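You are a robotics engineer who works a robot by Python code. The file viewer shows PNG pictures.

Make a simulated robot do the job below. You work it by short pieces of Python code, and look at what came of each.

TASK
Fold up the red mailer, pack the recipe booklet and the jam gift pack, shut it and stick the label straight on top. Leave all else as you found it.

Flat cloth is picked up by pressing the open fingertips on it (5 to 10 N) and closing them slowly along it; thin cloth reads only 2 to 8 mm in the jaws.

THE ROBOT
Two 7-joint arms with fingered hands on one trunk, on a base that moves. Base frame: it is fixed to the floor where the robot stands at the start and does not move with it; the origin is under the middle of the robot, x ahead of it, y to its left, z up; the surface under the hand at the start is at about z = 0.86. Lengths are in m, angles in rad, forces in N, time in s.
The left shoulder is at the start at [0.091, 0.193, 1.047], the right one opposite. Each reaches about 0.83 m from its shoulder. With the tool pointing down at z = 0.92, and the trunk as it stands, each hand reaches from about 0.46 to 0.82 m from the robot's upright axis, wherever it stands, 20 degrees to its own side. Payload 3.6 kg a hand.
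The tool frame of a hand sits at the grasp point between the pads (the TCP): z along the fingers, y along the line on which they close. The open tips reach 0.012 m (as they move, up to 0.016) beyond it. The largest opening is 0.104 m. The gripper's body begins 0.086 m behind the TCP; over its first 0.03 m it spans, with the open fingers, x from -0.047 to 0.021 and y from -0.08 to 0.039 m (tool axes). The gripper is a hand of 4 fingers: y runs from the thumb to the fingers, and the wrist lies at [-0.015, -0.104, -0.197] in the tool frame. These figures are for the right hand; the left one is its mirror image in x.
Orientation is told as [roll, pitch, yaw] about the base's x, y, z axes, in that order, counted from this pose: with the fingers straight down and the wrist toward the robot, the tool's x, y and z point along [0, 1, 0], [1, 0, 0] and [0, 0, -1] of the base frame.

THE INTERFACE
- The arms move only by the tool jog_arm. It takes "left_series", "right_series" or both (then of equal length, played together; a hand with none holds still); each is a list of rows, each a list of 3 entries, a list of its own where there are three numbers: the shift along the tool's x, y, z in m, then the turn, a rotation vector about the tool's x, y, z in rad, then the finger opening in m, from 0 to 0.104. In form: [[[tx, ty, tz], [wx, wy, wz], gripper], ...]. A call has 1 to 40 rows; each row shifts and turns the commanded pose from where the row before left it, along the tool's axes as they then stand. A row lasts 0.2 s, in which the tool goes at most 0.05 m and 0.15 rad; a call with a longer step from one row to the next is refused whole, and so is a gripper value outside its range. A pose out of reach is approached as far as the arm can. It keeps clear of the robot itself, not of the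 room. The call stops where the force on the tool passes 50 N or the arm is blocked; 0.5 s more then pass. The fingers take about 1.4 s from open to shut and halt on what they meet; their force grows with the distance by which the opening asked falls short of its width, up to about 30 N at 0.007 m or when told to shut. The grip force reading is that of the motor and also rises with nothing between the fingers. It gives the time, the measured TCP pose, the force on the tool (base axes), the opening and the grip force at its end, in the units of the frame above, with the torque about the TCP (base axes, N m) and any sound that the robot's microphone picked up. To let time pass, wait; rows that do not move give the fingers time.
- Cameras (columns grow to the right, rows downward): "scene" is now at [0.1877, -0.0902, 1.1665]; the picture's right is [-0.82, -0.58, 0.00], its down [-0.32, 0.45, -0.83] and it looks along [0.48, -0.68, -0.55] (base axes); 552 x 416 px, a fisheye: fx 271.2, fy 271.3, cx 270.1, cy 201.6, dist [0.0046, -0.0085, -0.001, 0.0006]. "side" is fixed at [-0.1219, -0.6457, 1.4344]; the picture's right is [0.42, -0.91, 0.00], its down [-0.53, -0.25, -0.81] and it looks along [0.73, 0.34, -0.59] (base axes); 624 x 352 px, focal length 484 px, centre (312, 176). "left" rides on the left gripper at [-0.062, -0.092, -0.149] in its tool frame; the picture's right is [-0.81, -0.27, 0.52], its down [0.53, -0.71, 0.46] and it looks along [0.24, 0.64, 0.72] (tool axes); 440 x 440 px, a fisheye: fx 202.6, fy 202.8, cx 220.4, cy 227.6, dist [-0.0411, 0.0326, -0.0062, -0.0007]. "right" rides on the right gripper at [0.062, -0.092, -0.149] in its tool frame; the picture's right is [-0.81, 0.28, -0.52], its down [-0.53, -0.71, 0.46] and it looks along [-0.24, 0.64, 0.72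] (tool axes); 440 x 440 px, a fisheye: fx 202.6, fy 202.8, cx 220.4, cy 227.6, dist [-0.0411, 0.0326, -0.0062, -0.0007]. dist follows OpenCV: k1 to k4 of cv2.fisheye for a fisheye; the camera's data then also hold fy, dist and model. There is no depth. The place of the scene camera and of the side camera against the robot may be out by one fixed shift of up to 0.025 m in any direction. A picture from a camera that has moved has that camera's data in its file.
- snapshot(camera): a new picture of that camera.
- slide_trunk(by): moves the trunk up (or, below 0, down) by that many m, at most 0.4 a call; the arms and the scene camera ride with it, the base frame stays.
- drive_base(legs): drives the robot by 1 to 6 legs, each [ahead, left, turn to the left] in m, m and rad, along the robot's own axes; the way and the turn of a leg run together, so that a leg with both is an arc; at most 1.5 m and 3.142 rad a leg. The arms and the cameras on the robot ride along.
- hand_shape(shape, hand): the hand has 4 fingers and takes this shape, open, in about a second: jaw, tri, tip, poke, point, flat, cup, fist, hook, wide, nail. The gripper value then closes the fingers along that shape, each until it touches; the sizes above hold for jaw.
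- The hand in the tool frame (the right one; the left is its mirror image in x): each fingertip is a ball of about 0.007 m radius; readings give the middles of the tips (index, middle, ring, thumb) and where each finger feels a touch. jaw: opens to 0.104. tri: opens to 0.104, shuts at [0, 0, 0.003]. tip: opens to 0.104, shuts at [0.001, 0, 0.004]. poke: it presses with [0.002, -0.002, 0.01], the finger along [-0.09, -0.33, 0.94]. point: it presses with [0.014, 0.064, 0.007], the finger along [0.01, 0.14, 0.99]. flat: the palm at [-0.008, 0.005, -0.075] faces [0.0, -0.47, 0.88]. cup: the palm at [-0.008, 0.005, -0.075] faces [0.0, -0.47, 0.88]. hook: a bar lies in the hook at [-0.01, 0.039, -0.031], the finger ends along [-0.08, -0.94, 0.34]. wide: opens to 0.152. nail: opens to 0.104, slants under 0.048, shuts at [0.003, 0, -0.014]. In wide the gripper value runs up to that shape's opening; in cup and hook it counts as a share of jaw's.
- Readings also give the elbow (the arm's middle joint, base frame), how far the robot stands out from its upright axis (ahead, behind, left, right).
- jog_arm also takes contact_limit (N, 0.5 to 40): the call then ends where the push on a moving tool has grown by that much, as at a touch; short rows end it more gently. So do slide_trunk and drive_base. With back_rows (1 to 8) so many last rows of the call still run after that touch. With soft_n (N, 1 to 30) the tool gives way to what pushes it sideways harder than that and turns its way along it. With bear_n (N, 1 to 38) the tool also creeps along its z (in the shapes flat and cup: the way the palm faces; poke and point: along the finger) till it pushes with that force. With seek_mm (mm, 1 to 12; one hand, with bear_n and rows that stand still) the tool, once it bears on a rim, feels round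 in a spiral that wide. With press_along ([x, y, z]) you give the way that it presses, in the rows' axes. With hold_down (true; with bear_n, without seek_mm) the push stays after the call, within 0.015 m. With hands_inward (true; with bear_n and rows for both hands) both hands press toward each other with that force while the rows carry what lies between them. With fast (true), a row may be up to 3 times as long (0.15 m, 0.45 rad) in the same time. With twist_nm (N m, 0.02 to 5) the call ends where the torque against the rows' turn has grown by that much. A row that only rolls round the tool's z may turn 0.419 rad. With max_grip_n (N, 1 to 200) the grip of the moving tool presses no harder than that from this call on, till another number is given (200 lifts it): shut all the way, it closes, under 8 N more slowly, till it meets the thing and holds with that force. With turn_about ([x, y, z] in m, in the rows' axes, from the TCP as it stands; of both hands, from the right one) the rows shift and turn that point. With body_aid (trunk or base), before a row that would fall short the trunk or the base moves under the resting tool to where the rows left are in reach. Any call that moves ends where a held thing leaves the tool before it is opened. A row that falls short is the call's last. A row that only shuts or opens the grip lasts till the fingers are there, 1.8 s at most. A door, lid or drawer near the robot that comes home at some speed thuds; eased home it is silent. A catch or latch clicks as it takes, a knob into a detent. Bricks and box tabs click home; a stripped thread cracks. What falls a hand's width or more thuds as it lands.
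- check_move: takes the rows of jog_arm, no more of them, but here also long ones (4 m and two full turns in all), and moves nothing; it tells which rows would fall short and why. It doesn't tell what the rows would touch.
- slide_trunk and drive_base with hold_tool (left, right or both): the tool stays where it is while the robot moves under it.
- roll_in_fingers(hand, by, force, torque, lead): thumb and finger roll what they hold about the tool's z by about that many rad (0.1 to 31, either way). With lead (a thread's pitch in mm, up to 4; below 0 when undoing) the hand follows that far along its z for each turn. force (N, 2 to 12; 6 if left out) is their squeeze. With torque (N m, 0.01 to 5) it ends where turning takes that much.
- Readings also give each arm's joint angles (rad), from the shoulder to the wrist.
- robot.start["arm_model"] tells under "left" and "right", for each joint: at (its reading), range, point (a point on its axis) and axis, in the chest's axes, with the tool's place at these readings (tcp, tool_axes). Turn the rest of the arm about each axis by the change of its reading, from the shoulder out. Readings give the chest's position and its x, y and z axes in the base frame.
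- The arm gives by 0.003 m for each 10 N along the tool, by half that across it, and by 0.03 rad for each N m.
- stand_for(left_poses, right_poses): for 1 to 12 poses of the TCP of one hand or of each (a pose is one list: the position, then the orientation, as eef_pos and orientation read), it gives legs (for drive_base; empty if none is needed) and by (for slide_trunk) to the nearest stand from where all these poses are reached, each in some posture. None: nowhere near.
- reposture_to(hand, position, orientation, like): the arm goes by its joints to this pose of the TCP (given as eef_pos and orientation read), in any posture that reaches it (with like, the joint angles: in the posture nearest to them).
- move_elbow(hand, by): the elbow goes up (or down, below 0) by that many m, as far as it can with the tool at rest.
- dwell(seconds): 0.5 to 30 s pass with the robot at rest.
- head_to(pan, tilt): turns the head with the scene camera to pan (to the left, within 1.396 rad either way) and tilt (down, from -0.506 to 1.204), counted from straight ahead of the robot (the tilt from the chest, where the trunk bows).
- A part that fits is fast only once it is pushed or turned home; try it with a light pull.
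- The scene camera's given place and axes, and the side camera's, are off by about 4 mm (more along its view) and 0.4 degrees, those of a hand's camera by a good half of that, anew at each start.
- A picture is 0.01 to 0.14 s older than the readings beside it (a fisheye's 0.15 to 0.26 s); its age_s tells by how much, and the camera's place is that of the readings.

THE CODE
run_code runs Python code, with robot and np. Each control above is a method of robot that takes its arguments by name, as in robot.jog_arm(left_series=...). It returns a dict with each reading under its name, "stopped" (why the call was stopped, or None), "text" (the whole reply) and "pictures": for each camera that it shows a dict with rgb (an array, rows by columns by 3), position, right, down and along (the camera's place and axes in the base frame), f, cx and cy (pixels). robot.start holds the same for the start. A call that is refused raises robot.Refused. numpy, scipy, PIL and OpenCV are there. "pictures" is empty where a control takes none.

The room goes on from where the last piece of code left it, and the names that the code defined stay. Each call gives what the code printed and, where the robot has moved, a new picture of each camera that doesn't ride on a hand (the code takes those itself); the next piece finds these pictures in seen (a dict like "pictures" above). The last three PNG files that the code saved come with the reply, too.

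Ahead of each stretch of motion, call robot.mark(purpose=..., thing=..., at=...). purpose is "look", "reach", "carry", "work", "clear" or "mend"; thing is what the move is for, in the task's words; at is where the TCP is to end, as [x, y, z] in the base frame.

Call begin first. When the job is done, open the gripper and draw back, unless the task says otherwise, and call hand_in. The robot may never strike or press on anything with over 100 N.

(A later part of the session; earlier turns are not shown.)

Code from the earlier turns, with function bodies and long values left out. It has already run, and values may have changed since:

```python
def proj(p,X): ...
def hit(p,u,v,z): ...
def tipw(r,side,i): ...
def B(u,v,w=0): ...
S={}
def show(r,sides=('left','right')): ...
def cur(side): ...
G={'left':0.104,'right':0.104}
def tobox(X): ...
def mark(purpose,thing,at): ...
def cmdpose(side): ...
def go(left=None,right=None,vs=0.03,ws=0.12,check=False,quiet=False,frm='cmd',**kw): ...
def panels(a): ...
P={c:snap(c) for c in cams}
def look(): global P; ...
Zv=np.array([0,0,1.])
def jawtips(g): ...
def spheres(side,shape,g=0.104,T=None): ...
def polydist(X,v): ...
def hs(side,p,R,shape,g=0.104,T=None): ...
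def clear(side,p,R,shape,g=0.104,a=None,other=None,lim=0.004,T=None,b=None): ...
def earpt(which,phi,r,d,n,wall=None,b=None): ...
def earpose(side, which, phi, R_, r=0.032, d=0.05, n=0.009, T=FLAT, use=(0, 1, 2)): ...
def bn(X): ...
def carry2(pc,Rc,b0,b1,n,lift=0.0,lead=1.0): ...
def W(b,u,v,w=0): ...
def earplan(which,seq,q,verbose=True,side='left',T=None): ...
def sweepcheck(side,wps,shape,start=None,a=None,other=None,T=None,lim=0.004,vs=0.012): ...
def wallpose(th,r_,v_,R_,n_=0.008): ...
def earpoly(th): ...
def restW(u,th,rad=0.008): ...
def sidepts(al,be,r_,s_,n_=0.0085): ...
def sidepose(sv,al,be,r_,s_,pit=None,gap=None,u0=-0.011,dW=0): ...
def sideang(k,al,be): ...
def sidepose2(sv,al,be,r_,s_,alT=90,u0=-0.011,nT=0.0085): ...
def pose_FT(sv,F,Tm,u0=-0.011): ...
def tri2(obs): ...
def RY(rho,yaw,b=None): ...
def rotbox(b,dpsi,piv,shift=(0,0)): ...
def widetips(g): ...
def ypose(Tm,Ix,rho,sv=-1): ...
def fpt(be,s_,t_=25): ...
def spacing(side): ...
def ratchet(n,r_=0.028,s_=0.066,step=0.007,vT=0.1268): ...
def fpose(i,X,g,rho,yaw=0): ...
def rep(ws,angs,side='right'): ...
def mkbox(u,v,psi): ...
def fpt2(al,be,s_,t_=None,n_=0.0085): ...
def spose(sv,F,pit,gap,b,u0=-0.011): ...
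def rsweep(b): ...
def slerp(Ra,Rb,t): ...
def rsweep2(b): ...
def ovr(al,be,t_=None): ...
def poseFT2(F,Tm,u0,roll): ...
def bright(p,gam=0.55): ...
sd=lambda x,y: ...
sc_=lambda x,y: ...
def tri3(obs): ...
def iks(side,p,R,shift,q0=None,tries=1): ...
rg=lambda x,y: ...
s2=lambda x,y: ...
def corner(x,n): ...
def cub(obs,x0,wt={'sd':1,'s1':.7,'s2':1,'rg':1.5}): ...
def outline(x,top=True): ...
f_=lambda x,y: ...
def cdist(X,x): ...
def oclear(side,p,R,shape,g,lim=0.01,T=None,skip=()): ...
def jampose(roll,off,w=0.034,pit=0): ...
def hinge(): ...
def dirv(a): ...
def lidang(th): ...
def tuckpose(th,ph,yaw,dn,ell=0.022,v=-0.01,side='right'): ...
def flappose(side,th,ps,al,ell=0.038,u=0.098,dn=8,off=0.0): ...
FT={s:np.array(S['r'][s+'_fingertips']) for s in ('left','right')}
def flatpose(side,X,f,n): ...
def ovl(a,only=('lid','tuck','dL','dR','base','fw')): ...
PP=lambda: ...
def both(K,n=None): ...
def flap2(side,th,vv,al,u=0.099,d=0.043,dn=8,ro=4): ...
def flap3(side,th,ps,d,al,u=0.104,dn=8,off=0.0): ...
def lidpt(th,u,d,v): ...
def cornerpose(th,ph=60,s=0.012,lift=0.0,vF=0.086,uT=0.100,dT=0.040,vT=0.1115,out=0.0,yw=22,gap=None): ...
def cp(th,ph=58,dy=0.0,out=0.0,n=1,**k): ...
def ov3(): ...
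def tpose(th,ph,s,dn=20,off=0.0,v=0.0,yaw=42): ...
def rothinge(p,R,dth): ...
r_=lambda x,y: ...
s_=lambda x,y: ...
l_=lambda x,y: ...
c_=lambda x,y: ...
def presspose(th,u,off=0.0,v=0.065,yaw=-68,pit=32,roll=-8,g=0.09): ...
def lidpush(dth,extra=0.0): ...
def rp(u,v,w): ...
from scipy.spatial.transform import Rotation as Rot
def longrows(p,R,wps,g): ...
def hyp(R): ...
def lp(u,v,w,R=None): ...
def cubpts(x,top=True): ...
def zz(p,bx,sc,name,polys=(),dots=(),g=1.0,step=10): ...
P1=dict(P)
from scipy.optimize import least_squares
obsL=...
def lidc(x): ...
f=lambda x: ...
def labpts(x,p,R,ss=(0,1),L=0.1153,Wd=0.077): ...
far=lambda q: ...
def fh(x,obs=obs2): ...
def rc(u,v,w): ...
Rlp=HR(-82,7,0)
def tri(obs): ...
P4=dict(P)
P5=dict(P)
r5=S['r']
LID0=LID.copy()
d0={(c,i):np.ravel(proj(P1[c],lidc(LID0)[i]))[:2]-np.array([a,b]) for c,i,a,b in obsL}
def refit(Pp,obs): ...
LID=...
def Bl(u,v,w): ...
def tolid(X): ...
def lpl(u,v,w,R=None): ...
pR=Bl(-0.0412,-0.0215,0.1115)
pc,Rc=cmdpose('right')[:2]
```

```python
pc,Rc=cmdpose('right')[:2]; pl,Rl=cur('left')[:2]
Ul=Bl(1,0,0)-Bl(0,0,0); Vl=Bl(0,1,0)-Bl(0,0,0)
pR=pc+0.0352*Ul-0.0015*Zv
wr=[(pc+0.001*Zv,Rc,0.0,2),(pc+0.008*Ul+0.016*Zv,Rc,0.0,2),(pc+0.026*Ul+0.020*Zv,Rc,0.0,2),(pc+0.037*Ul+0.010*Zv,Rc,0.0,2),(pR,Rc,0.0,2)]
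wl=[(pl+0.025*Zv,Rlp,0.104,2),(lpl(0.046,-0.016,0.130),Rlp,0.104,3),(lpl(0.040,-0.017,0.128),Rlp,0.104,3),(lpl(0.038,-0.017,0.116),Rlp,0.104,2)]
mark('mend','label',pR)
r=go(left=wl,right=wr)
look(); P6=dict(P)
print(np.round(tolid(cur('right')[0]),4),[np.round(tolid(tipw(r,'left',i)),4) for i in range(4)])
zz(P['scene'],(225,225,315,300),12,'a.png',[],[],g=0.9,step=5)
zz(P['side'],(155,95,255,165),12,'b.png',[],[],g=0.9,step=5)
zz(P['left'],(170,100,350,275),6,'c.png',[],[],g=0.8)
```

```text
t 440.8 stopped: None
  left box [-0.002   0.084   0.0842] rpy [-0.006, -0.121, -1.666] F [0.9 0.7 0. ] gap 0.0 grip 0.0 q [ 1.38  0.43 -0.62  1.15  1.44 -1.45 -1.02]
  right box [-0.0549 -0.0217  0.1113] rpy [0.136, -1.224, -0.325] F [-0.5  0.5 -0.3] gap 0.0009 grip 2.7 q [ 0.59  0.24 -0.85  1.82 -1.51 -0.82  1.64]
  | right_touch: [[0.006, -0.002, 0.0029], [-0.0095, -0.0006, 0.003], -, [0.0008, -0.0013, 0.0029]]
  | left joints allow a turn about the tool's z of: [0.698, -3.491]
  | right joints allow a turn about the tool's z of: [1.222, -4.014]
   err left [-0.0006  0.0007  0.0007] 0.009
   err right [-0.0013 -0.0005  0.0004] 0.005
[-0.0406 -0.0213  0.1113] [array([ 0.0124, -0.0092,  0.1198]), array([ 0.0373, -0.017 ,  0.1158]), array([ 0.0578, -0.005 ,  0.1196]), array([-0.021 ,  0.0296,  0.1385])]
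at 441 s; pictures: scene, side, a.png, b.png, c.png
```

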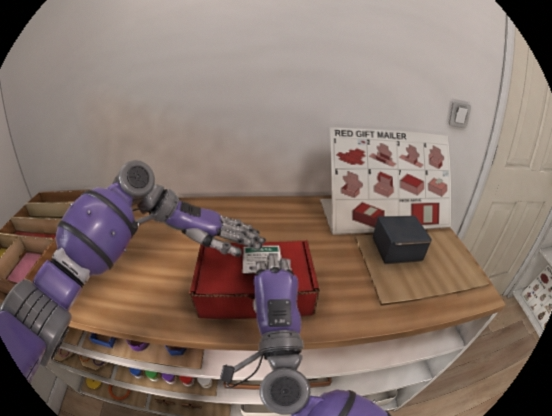

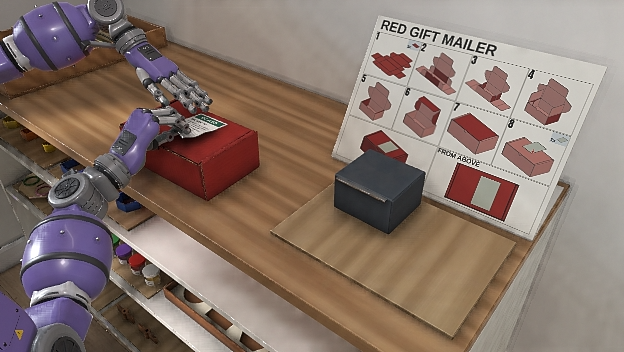

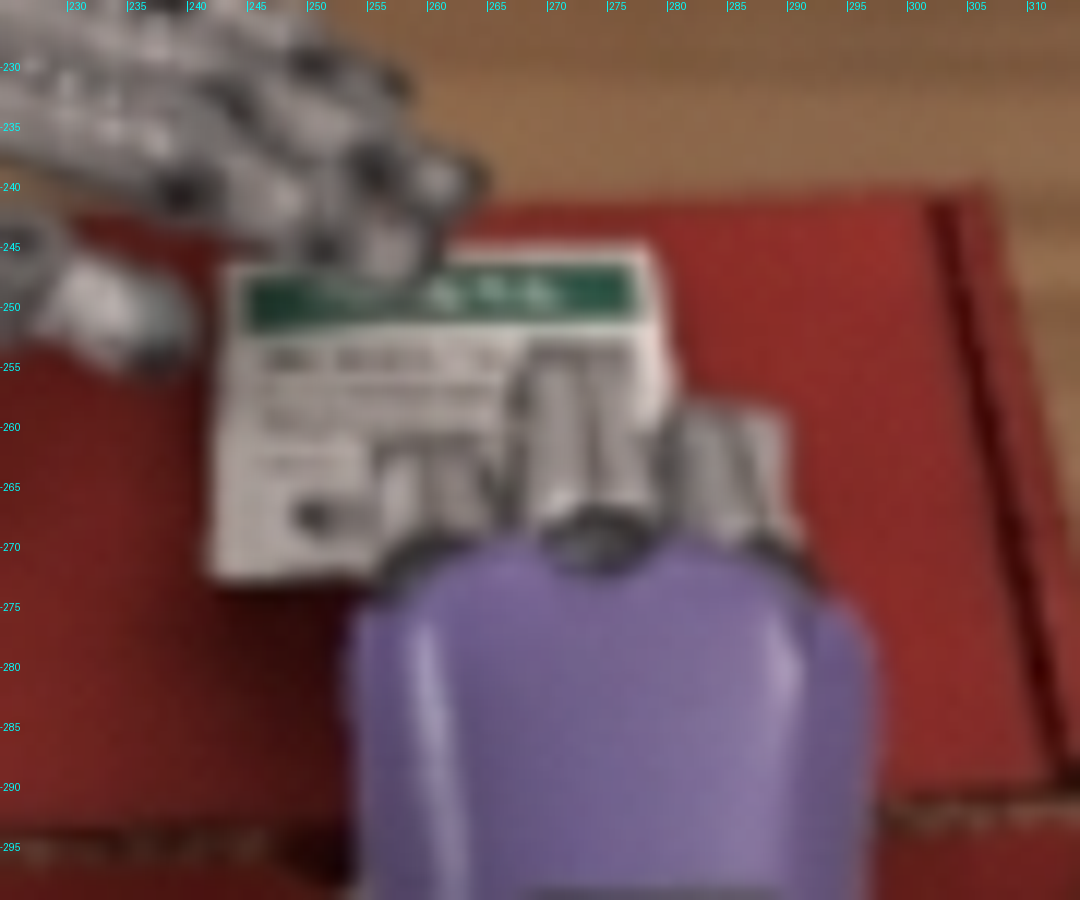

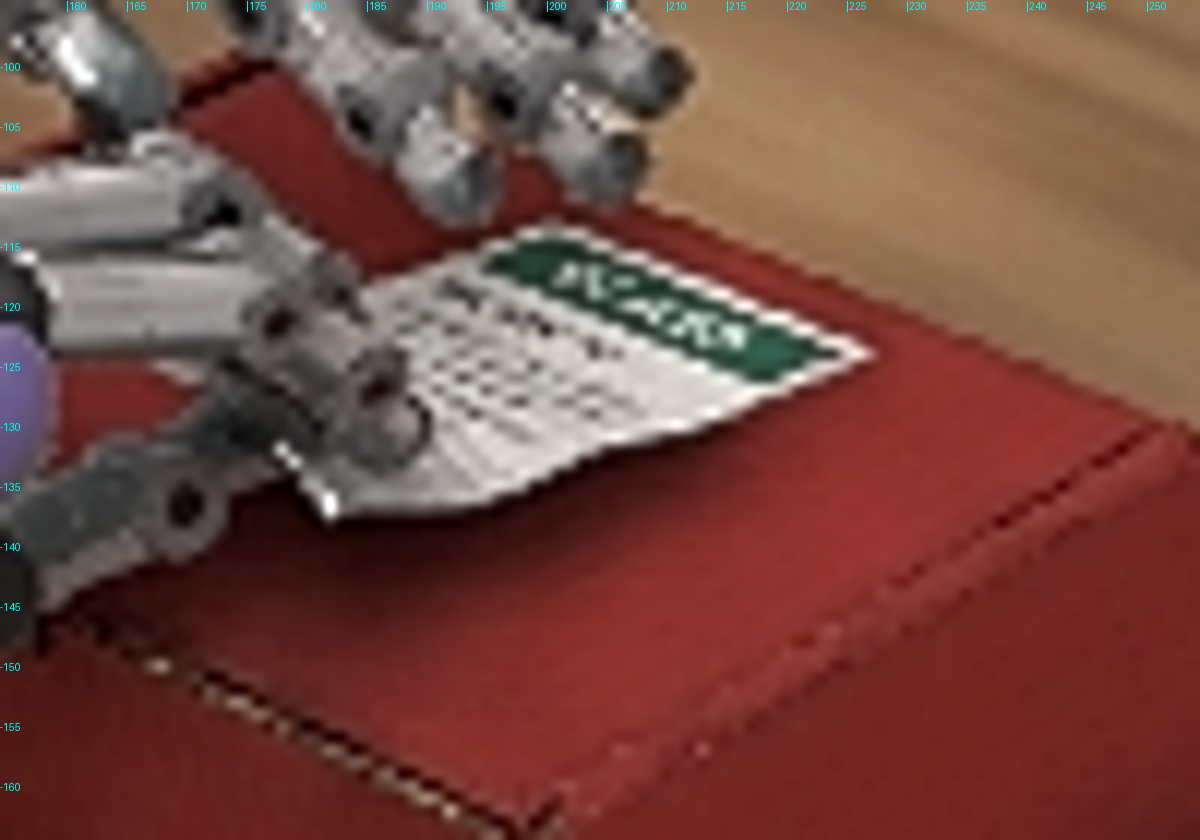

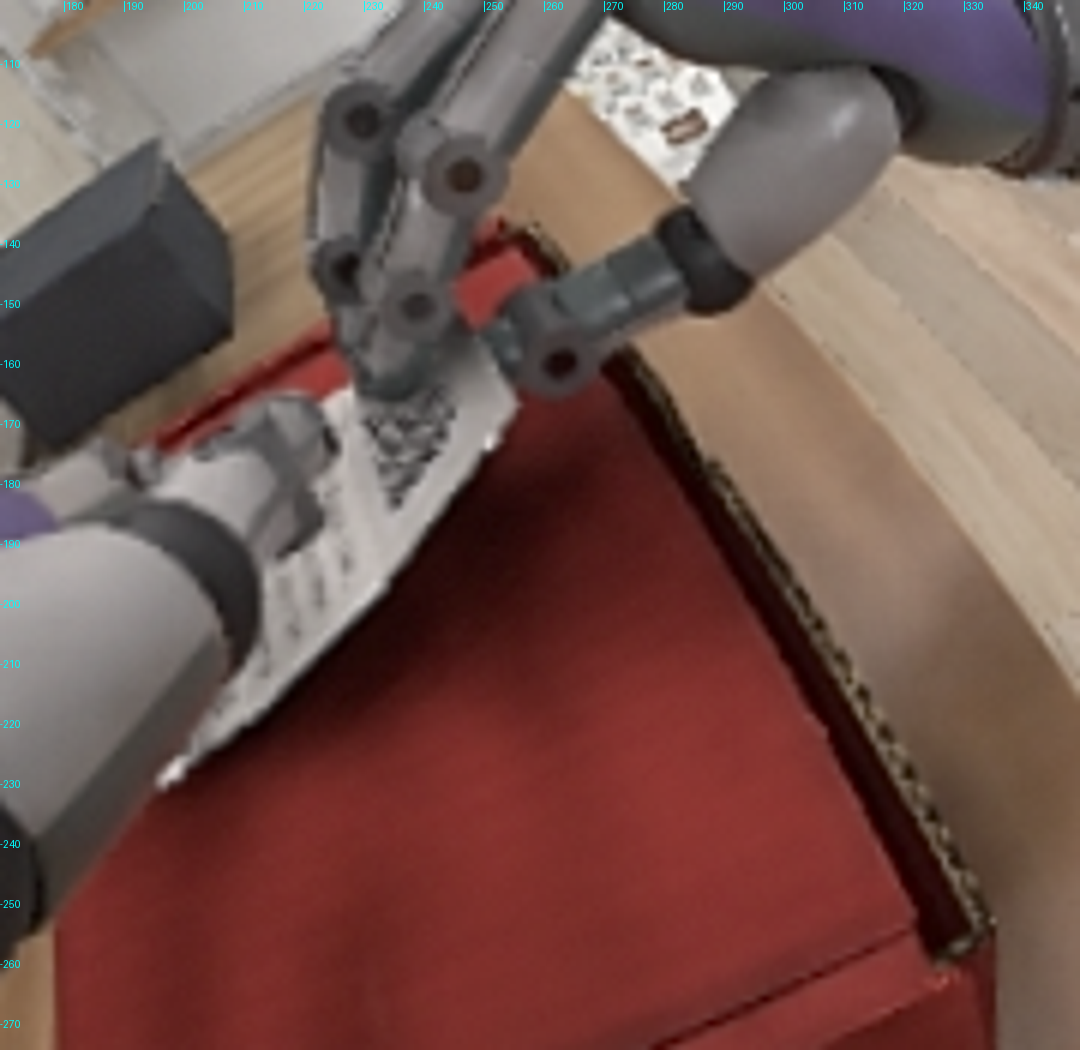

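```python
pc,Rc=cmdpose('right')[:2]; pa,Ra=cur('right')[:2]
eoff=pc-pa
cpt=np.array([0,-0.0015,0.003]); C0=tolid(pa+Ra@cpt); print('contact',C0)
def rpose(u,w,dp,v=None):
    R=Rot.from_rotvec(np.radians(dp)*Vl).as_matrix()@Rc
    return Bl(u,C0[1] if v is None else v,w)-R@cpt+eoff,R
pe,Re=rpose(-0.0365,0.1012,25); print(np.round(np.array([Ul,Vl,Zv])@Re,3))
wr=[(*rpose(-0.0380,0.1065,8),0.0,2),(*rpose(-0.0373,0.1035,17),0.0,2),(pe,Re,0.0,2)]
wl=[(lpl(0.038,-0.019,0.113),Rlp,0.104,3),(lpl(0.038,-0.020,0.104),Rlp,0.104,3)]
go(left=wl,right=wr+[(*rpose(-0.085,0.1015,35),0.012,6)],check=True)
mark('mend','label',pe)
r=go(left=wl,right=wr)
look(); P7=dict(P)
print(np.round(tolid(cur('right')[0]),4),[np.round(tolid(tipw(r,'right',i)),4) for i in range(4)])
zz(P['scene'],(225,225,315,300),12,'a.png',[],[],g=0.9,step=5)
zz(P['side'],(155,95,255,165),12,'b.png',[],[],g=0.9,step=5)
zz(P['left'],(170,100,350,275),6,'c.png',[],[],g=0.8)
```

```text
contact [-0.03824991 -0.02113154  0.10887906]
[[-0.002  0.709  0.706]
 [ 0.999 -0.035  0.039]
 [ 0.052  0.705 -0.708]]
12 rows: every row is in reach
left 
t 442.6 stopped: None
  left box [-0.002   0.0804  0.0717] rpy [-0.004, -0.121, -1.666] F [ 0.1 -0.3 -0.7] gap 0.0 grip 0.1 q [ 1.36  0.42 -0.63  1.13  1.43 -1.43 -1.04]
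  right box [-0.0511 -0.0214  0.1048] rpy [0.068, -0.786, -0.265] F [-0.5 -0.   0.2] gap 0.0012 grip 3.0 q [ 0.71  0.22 -0.81  2.02 -0.69 -1.07  0.99]
  | right_touch: [[0.0057, -0.0022, 0.0038], [-0.0114, -0.001, 0.0041], [-0.0262, -0.0063, 0.0009], [-0.0001, -0.0023, 0.0023]]
  | left joints allow a turn about the tool's z of: [0.698, -2.443]
  | right joints allow a turn about the tool's z of: [1.047, -5.585]
   err left [-0.0006  0.0001  0.0002] 0.008
   err right [-0.0002 -0.0003  0.0003] 0.006
[-0.0368 -0.0211  0.1048] [array([-0.0317, -0.015 ,  0.1059]), array([-0.0303, -0.0314,  0.1052]), array([-0.0369, -0.0483,  0.1029]), array([-0.0417, -0.0205,  0.0965])]
at 443 s; pictures: scene, side, a.png, b.png, c.png
```

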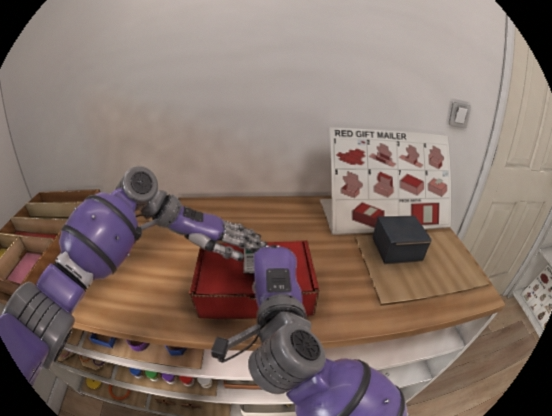

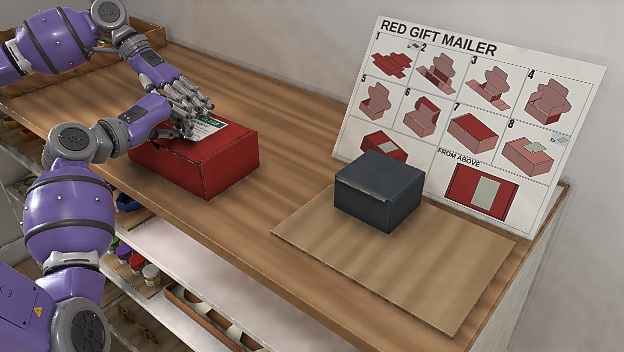

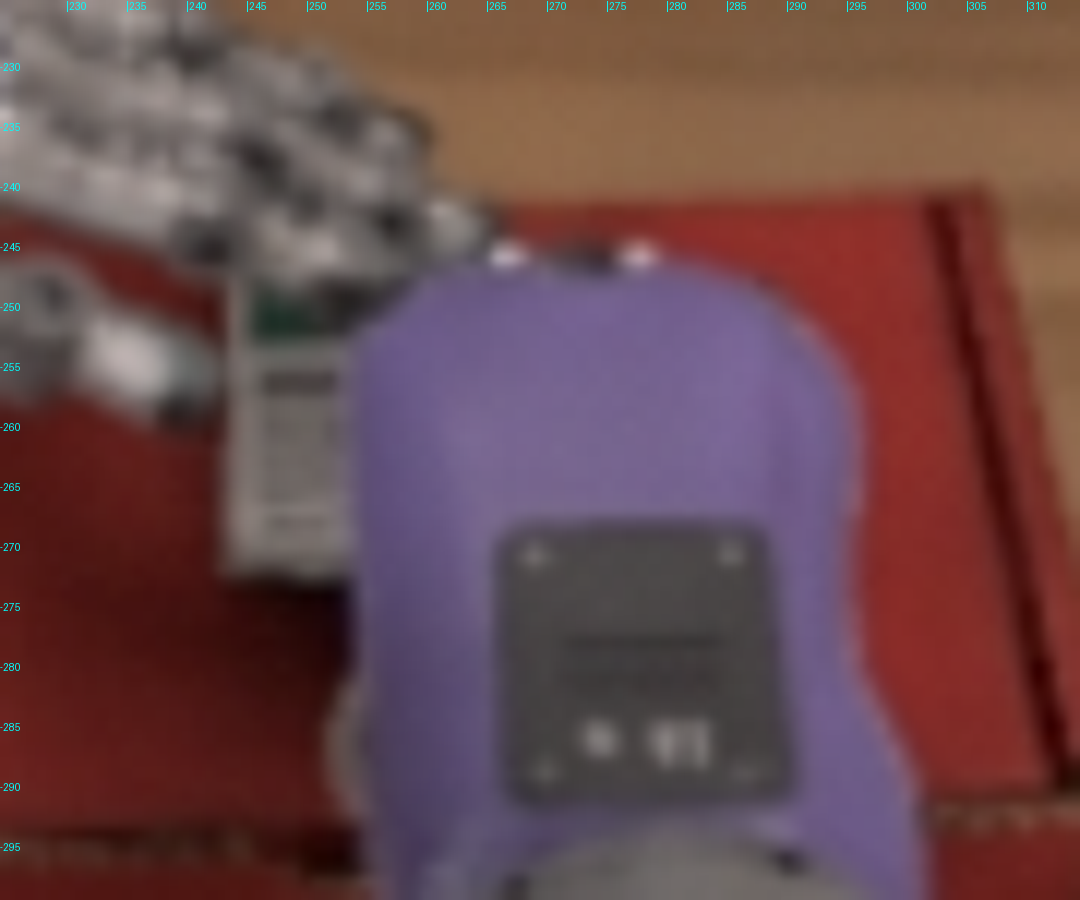

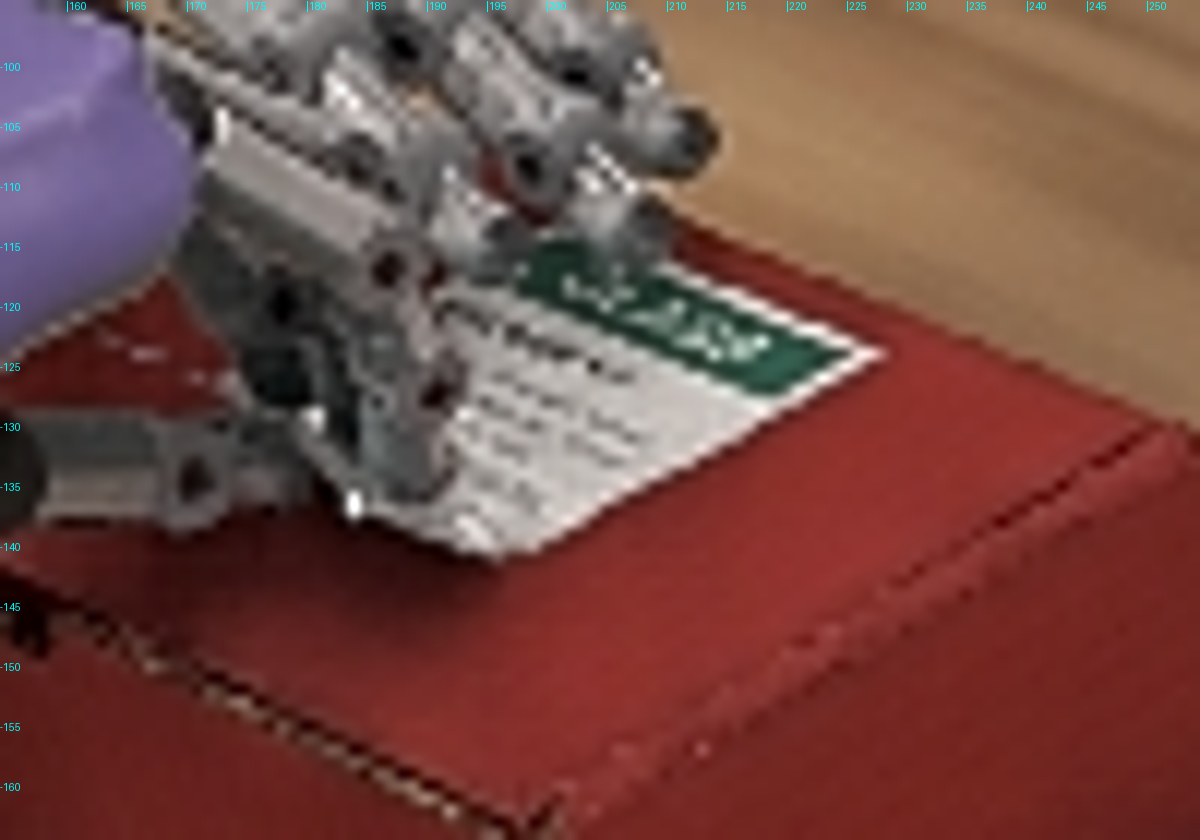

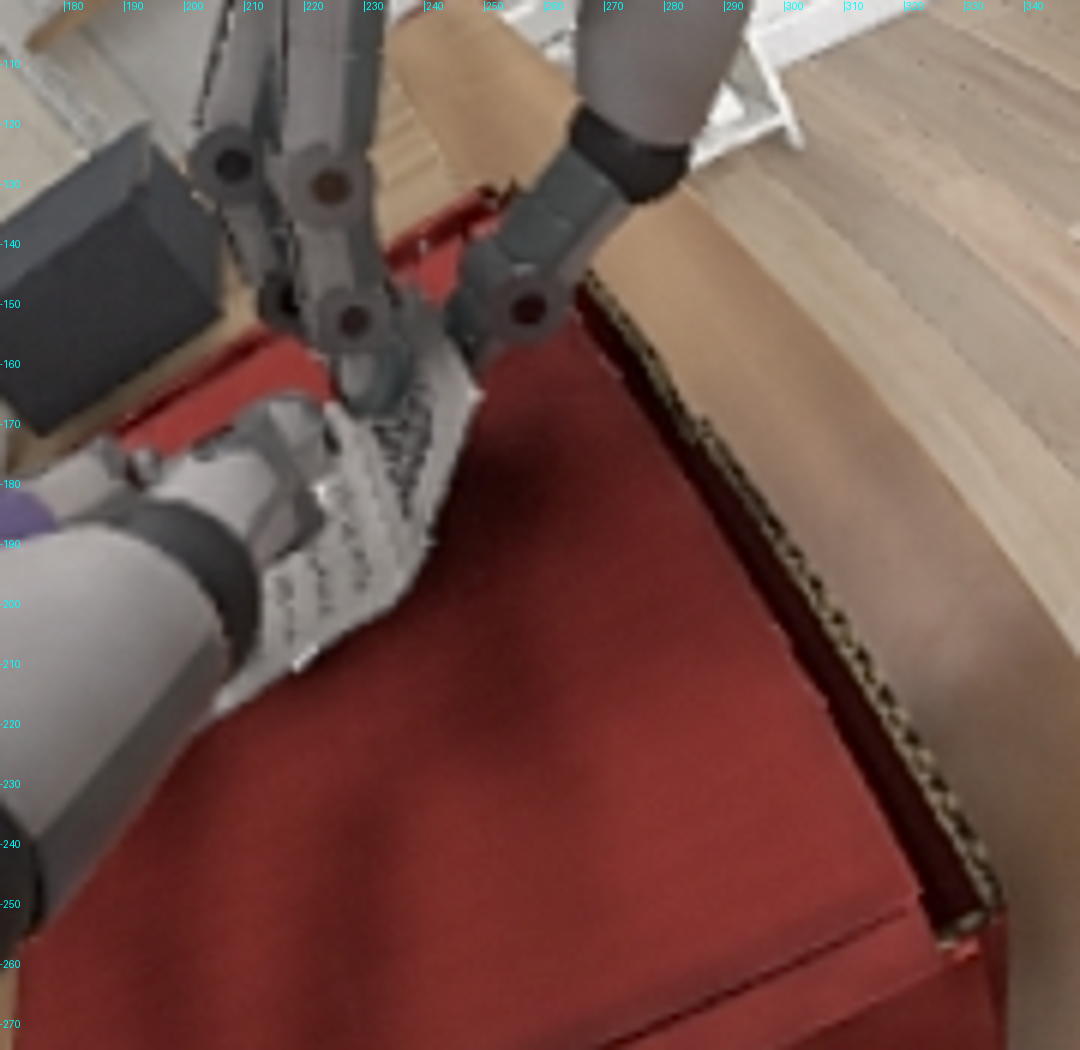

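```python
def onlid(p,u,v,dz=0.0008):
    w=0.082
    for _ in range(3):
        X=tolid(hit(p,u,v,B(0,0,w)[2])); w=(LID[5]+LID[6])/2+X[0]/LID[3]*(LID[6]-LID[5])+dz
    return X
def ang(a,b): return round(float(np.degrees(np.arctan2(b[1]-a[1],b[0]-a[0]))),2)
a=onlid(P7['side'],200,140);b=onlid(P7['side'],228.3,123.9); print('right edge',np.round(a,4),np.round(b,4),ang(a,b))
c=onlid(P7['side'],210,116.3); print('far edge',np.round(c,4),ang(b,c)-90)
a=onlid(P7['side'],222,116.6);b=onlid(P7['side'],249,129.3); print('lid back edge',np.round(a,4),np.round(b,4),ang(b,a)-90)
a=onlid(P7['left'],233,201.8);b=onlid(P7['left'],206,217.8); print('left edge',np.round(a,4),np.round(b,4),ang(a,b))
a=onlid(P7['scene'],243,266);b=onlid(P7['scene'],243.6,249); print('left edge head',np.round(a,4),np.round(b,4),ang(a,b))
```

```text
right edge [-0.0141 -0.054   0.0817] [ 0.0605 -0.0555  0.0838] -1.11
far edge [ 0.0599 -0.003   0.0837] 0.6299999999999955
lid back edge [ 0.0736 -0.0241  0.0841] [ 0.0698 -0.1035  0.084 ] -2.730000000000004
left edge [-0.0126  0.0156  0.0818] [0.0217 0.0179 0.0827] 4.0
left edge head [-0.0011  0.0198  0.0821] [0.0495 0.0201 0.0835] 0.32
at 443 s; pictures: none, as the robot has not moved
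```

```python
pL=lpl(0.034,-0.021,0.086)
mark('work','label',pL)
r=go(left=[(lpl(0.035,-0.021,0.094),Rlp,0.104,2),(pL,Rlp,0.104,2),(pL,Rlp,0.104,6)],bear_n=12,press_along=list(map(float,Rlp.T@-Zv)),hold_down=True)
print([np.round(tolid(tipw(S['r'],'left',i)),4) for i in range(4)])
look(); P8=dict(P)
zz(P['scene'],(185,215,325,325),8,'a.png',[],[],g=0.9,step=10)
zz(P['side'],(135,90,275,210),8,'b.png',[],[],g=0.9,step=10)
zz(P['left'],(160,80,360,275),6,'c.png',[],[],g=0.8)
```

```text
t 445.1 stopped: None
  left box [-0.0051  0.0776  0.0487] rpy [0.009, -0.17, -1.664] F [-0.2 -0.7 14.3] gap 0.0962 grip 0.0 q [ 1.3   0.42 -0.6   1.13  1.45 -1.38 -1.1 ]
  right box [-0.0514 -0.0214  0.1049] rpy [0.067, -0.787, -0.266] F [1.  1.3 0.1] gap 0.0013 grip 2.9 q [ 0.71  0.22 -0.81  2.02 -0.7  -1.07  0.99]
  | left_mean force: [0.19, 1.07, 12.19]
  | left_still pressing with: 12
  | left_touch: [[-0.0118, 0.0948, -0.0196], [0.0105, 0.1064, -0.0159], [0.0332, 0.0954, -0.0181], -]
  | right_mean force: [0.84, -0.22, -0.66]
  | right_touch: [[0.0067, -0.0017, 0.0033], [-0.0099, -0.0012, 0.0037], -, [0.0005, -0.0016, 0.0023]]
  | left joints allow a turn about the tool's z of: [0.524, -2.618]
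   err left [ 0.0002 -0.0018 -0.0048] 0.049
[array([ 0.0098, -0.0125,  0.0885]), array([ 0.0341, -0.0228,  0.087 ]), array([ 0.0533, -0.0098,  0.0866]), array([-0.0251,  0.0256,  0.1048])]
at 445 s; pictures: scene, side, a.png, b.png, c.png
```

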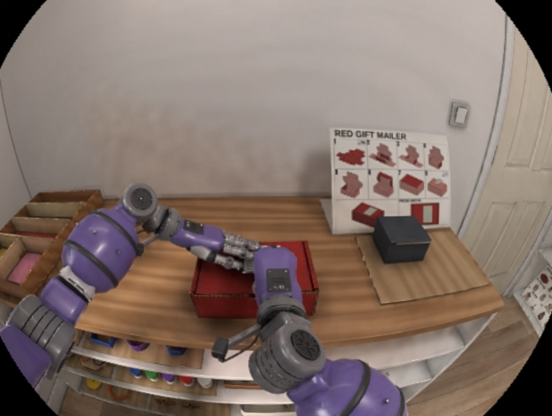

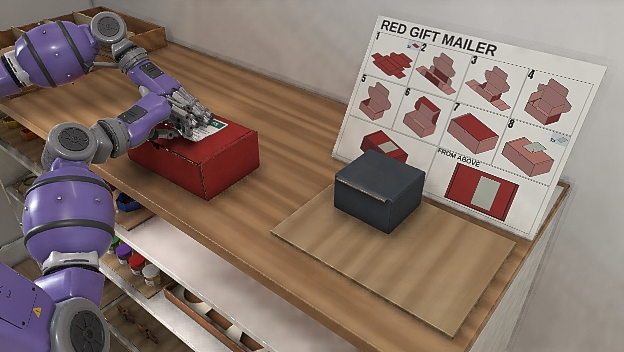

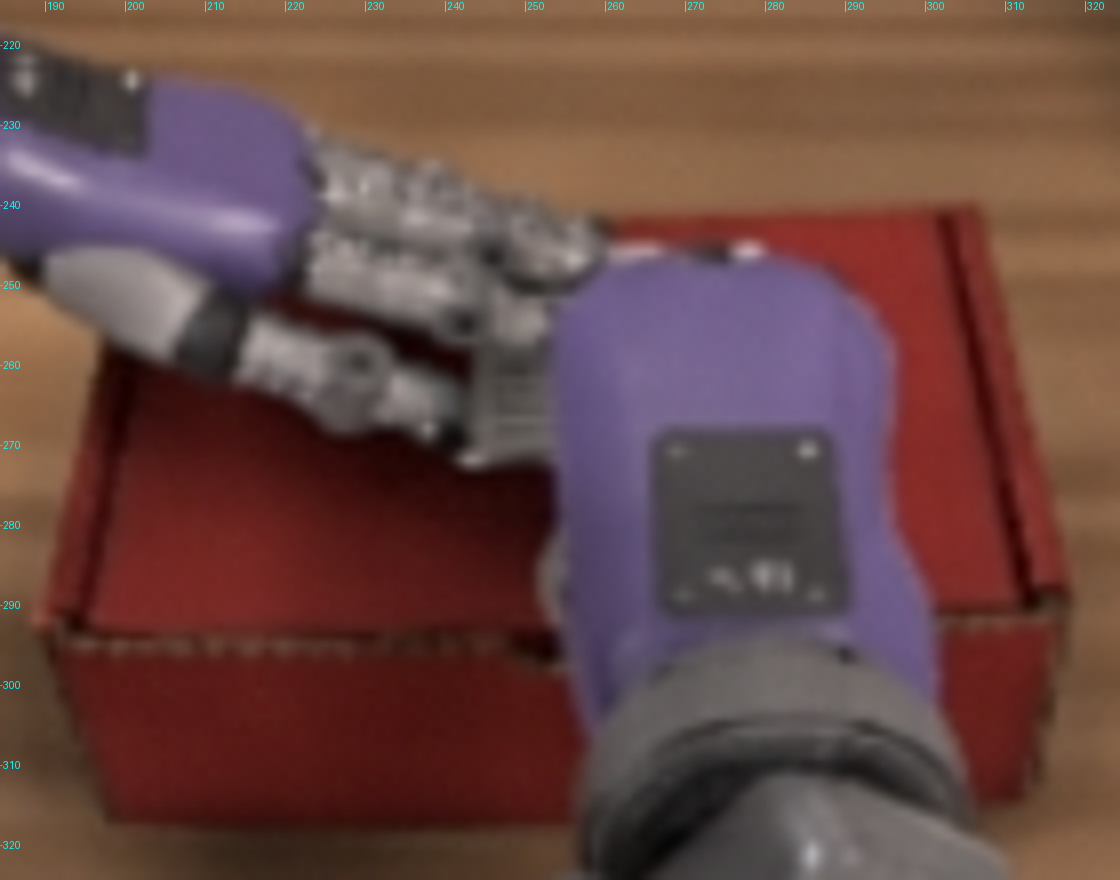

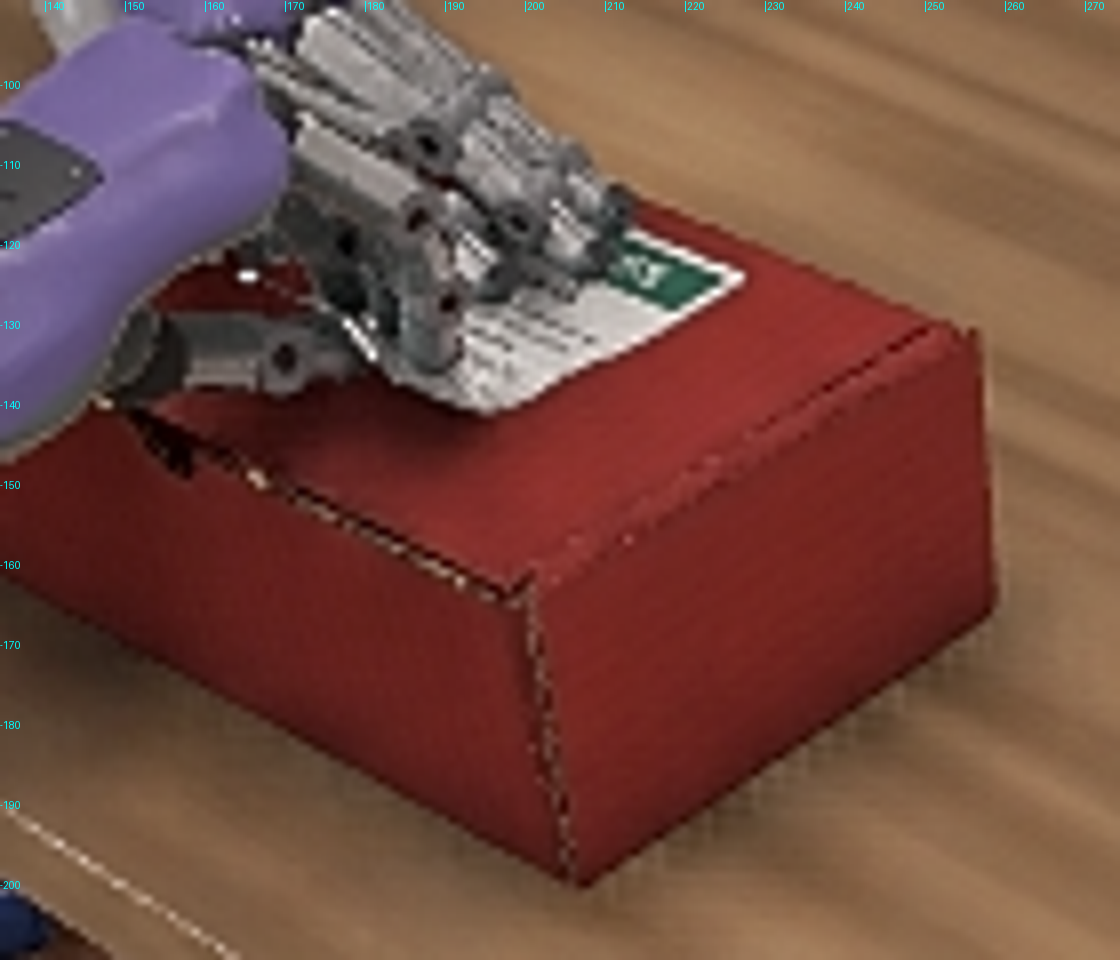

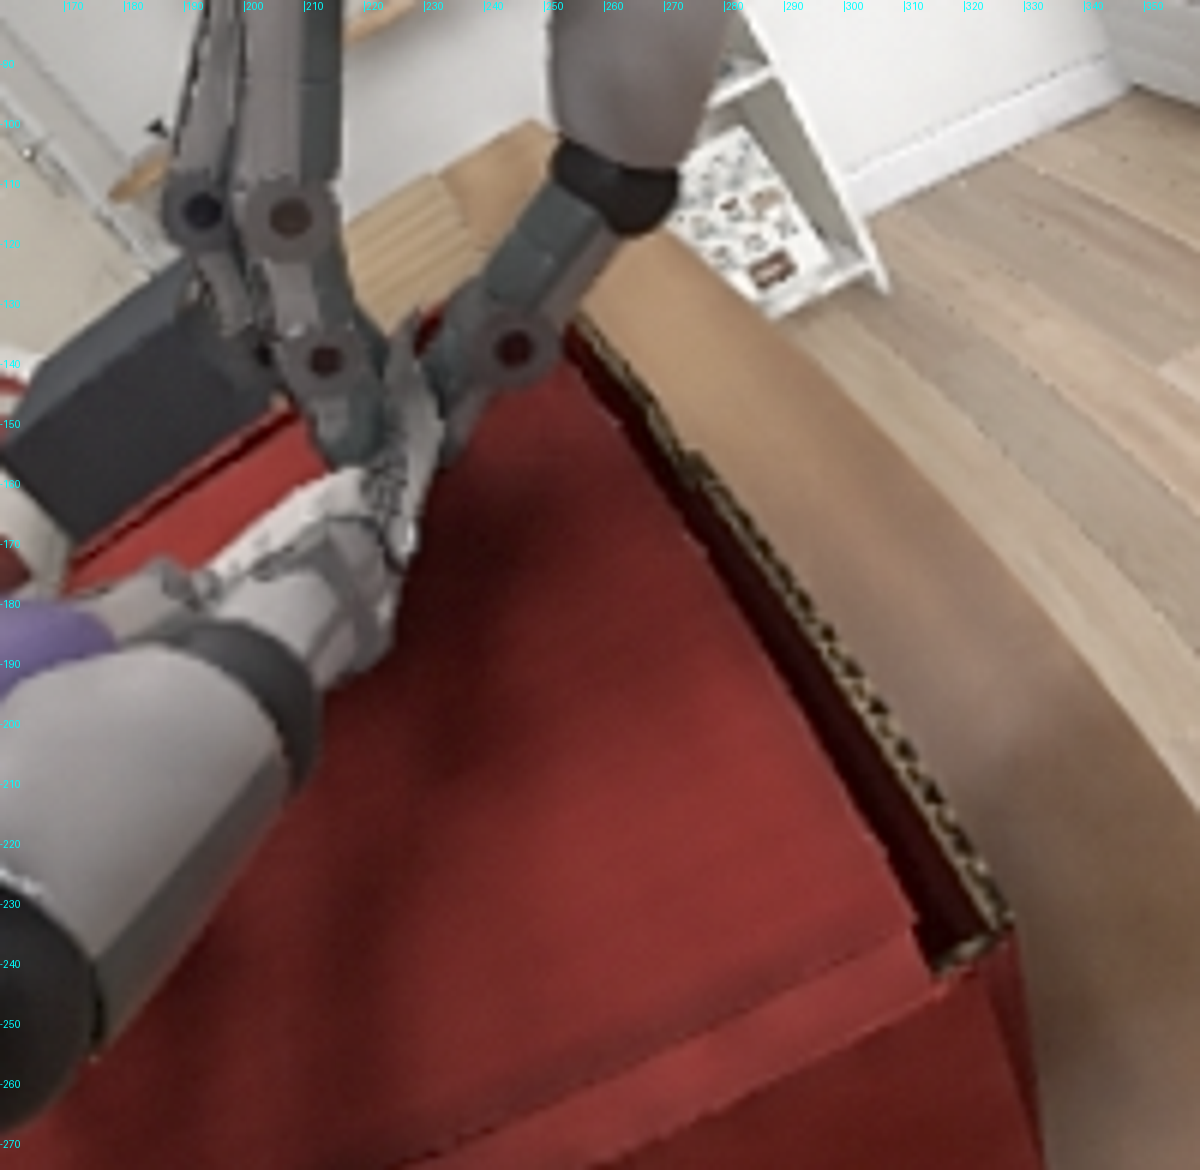

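```python
pc,Rc=cmdpose('right')[:2]
p2=pc-0.010*Ul
mark('clear','label',p2)
r=go(right=[(pc,Rc,0.010,1),(p2,Rc,0.010,7)],contact_limit=7)
look(); P9=dict(P)
print(np.round(tolid(cur('right')[0]),4),[np.round(tolid(tipw(r,'right',i)),4) for i in range(4)])
zz(P['right'],(100,180,300,350),6,'a.png',[],[],g=0.6,step=10)
zz(P['side'],(135,90,275,210),8,'b.png',[],[],g=0.9,step=10)
zz(P['left'],(160,80,360,275),6,'c.png',[],[],g=0.8)
```

```text
t 447.8 stopped: None
  left box [-0.0052  0.0778  0.0491] rpy [0.006, -0.166, -1.667] F [-1.  -1.4 13.5] gap 0.0962 grip 0.0 q [ 1.31  0.42 -0.61  1.12  1.45 -1.38 -1.1 ]
  right box [-0.0627 -0.0225  0.1054] rpy [0.072, -0.787, -0.266] F [ 0.2  0.5 -0.3] gap 0.0101 grip 0.0 q [ 0.68  0.23 -0.82  2.05 -0.71 -1.08  0.98]
  | left_still pressing with: 12
  | left_touch: [[-0.0119, 0.0943, -0.0163], [0.0111, 0.1056, -0.0163], [0.0334, 0.0966, -0.0179], -]
  | right joints allow a turn about the tool's z of: [1.047, -5.585]
   err right [-0.0018 -0.0009  0.001 ] 0.004
[-0.0484 -0.022   0.1054] [array([-0.0372, -0.0159,  0.1112]), array([-0.0367, -0.0334,  0.1103]), array([-0.0387, -0.0495,  0.1134]), array([-0.0559, -0.0208,  0.0946])]
at 448 s; pictures: scene, side, a.png, b.png, c.png
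```

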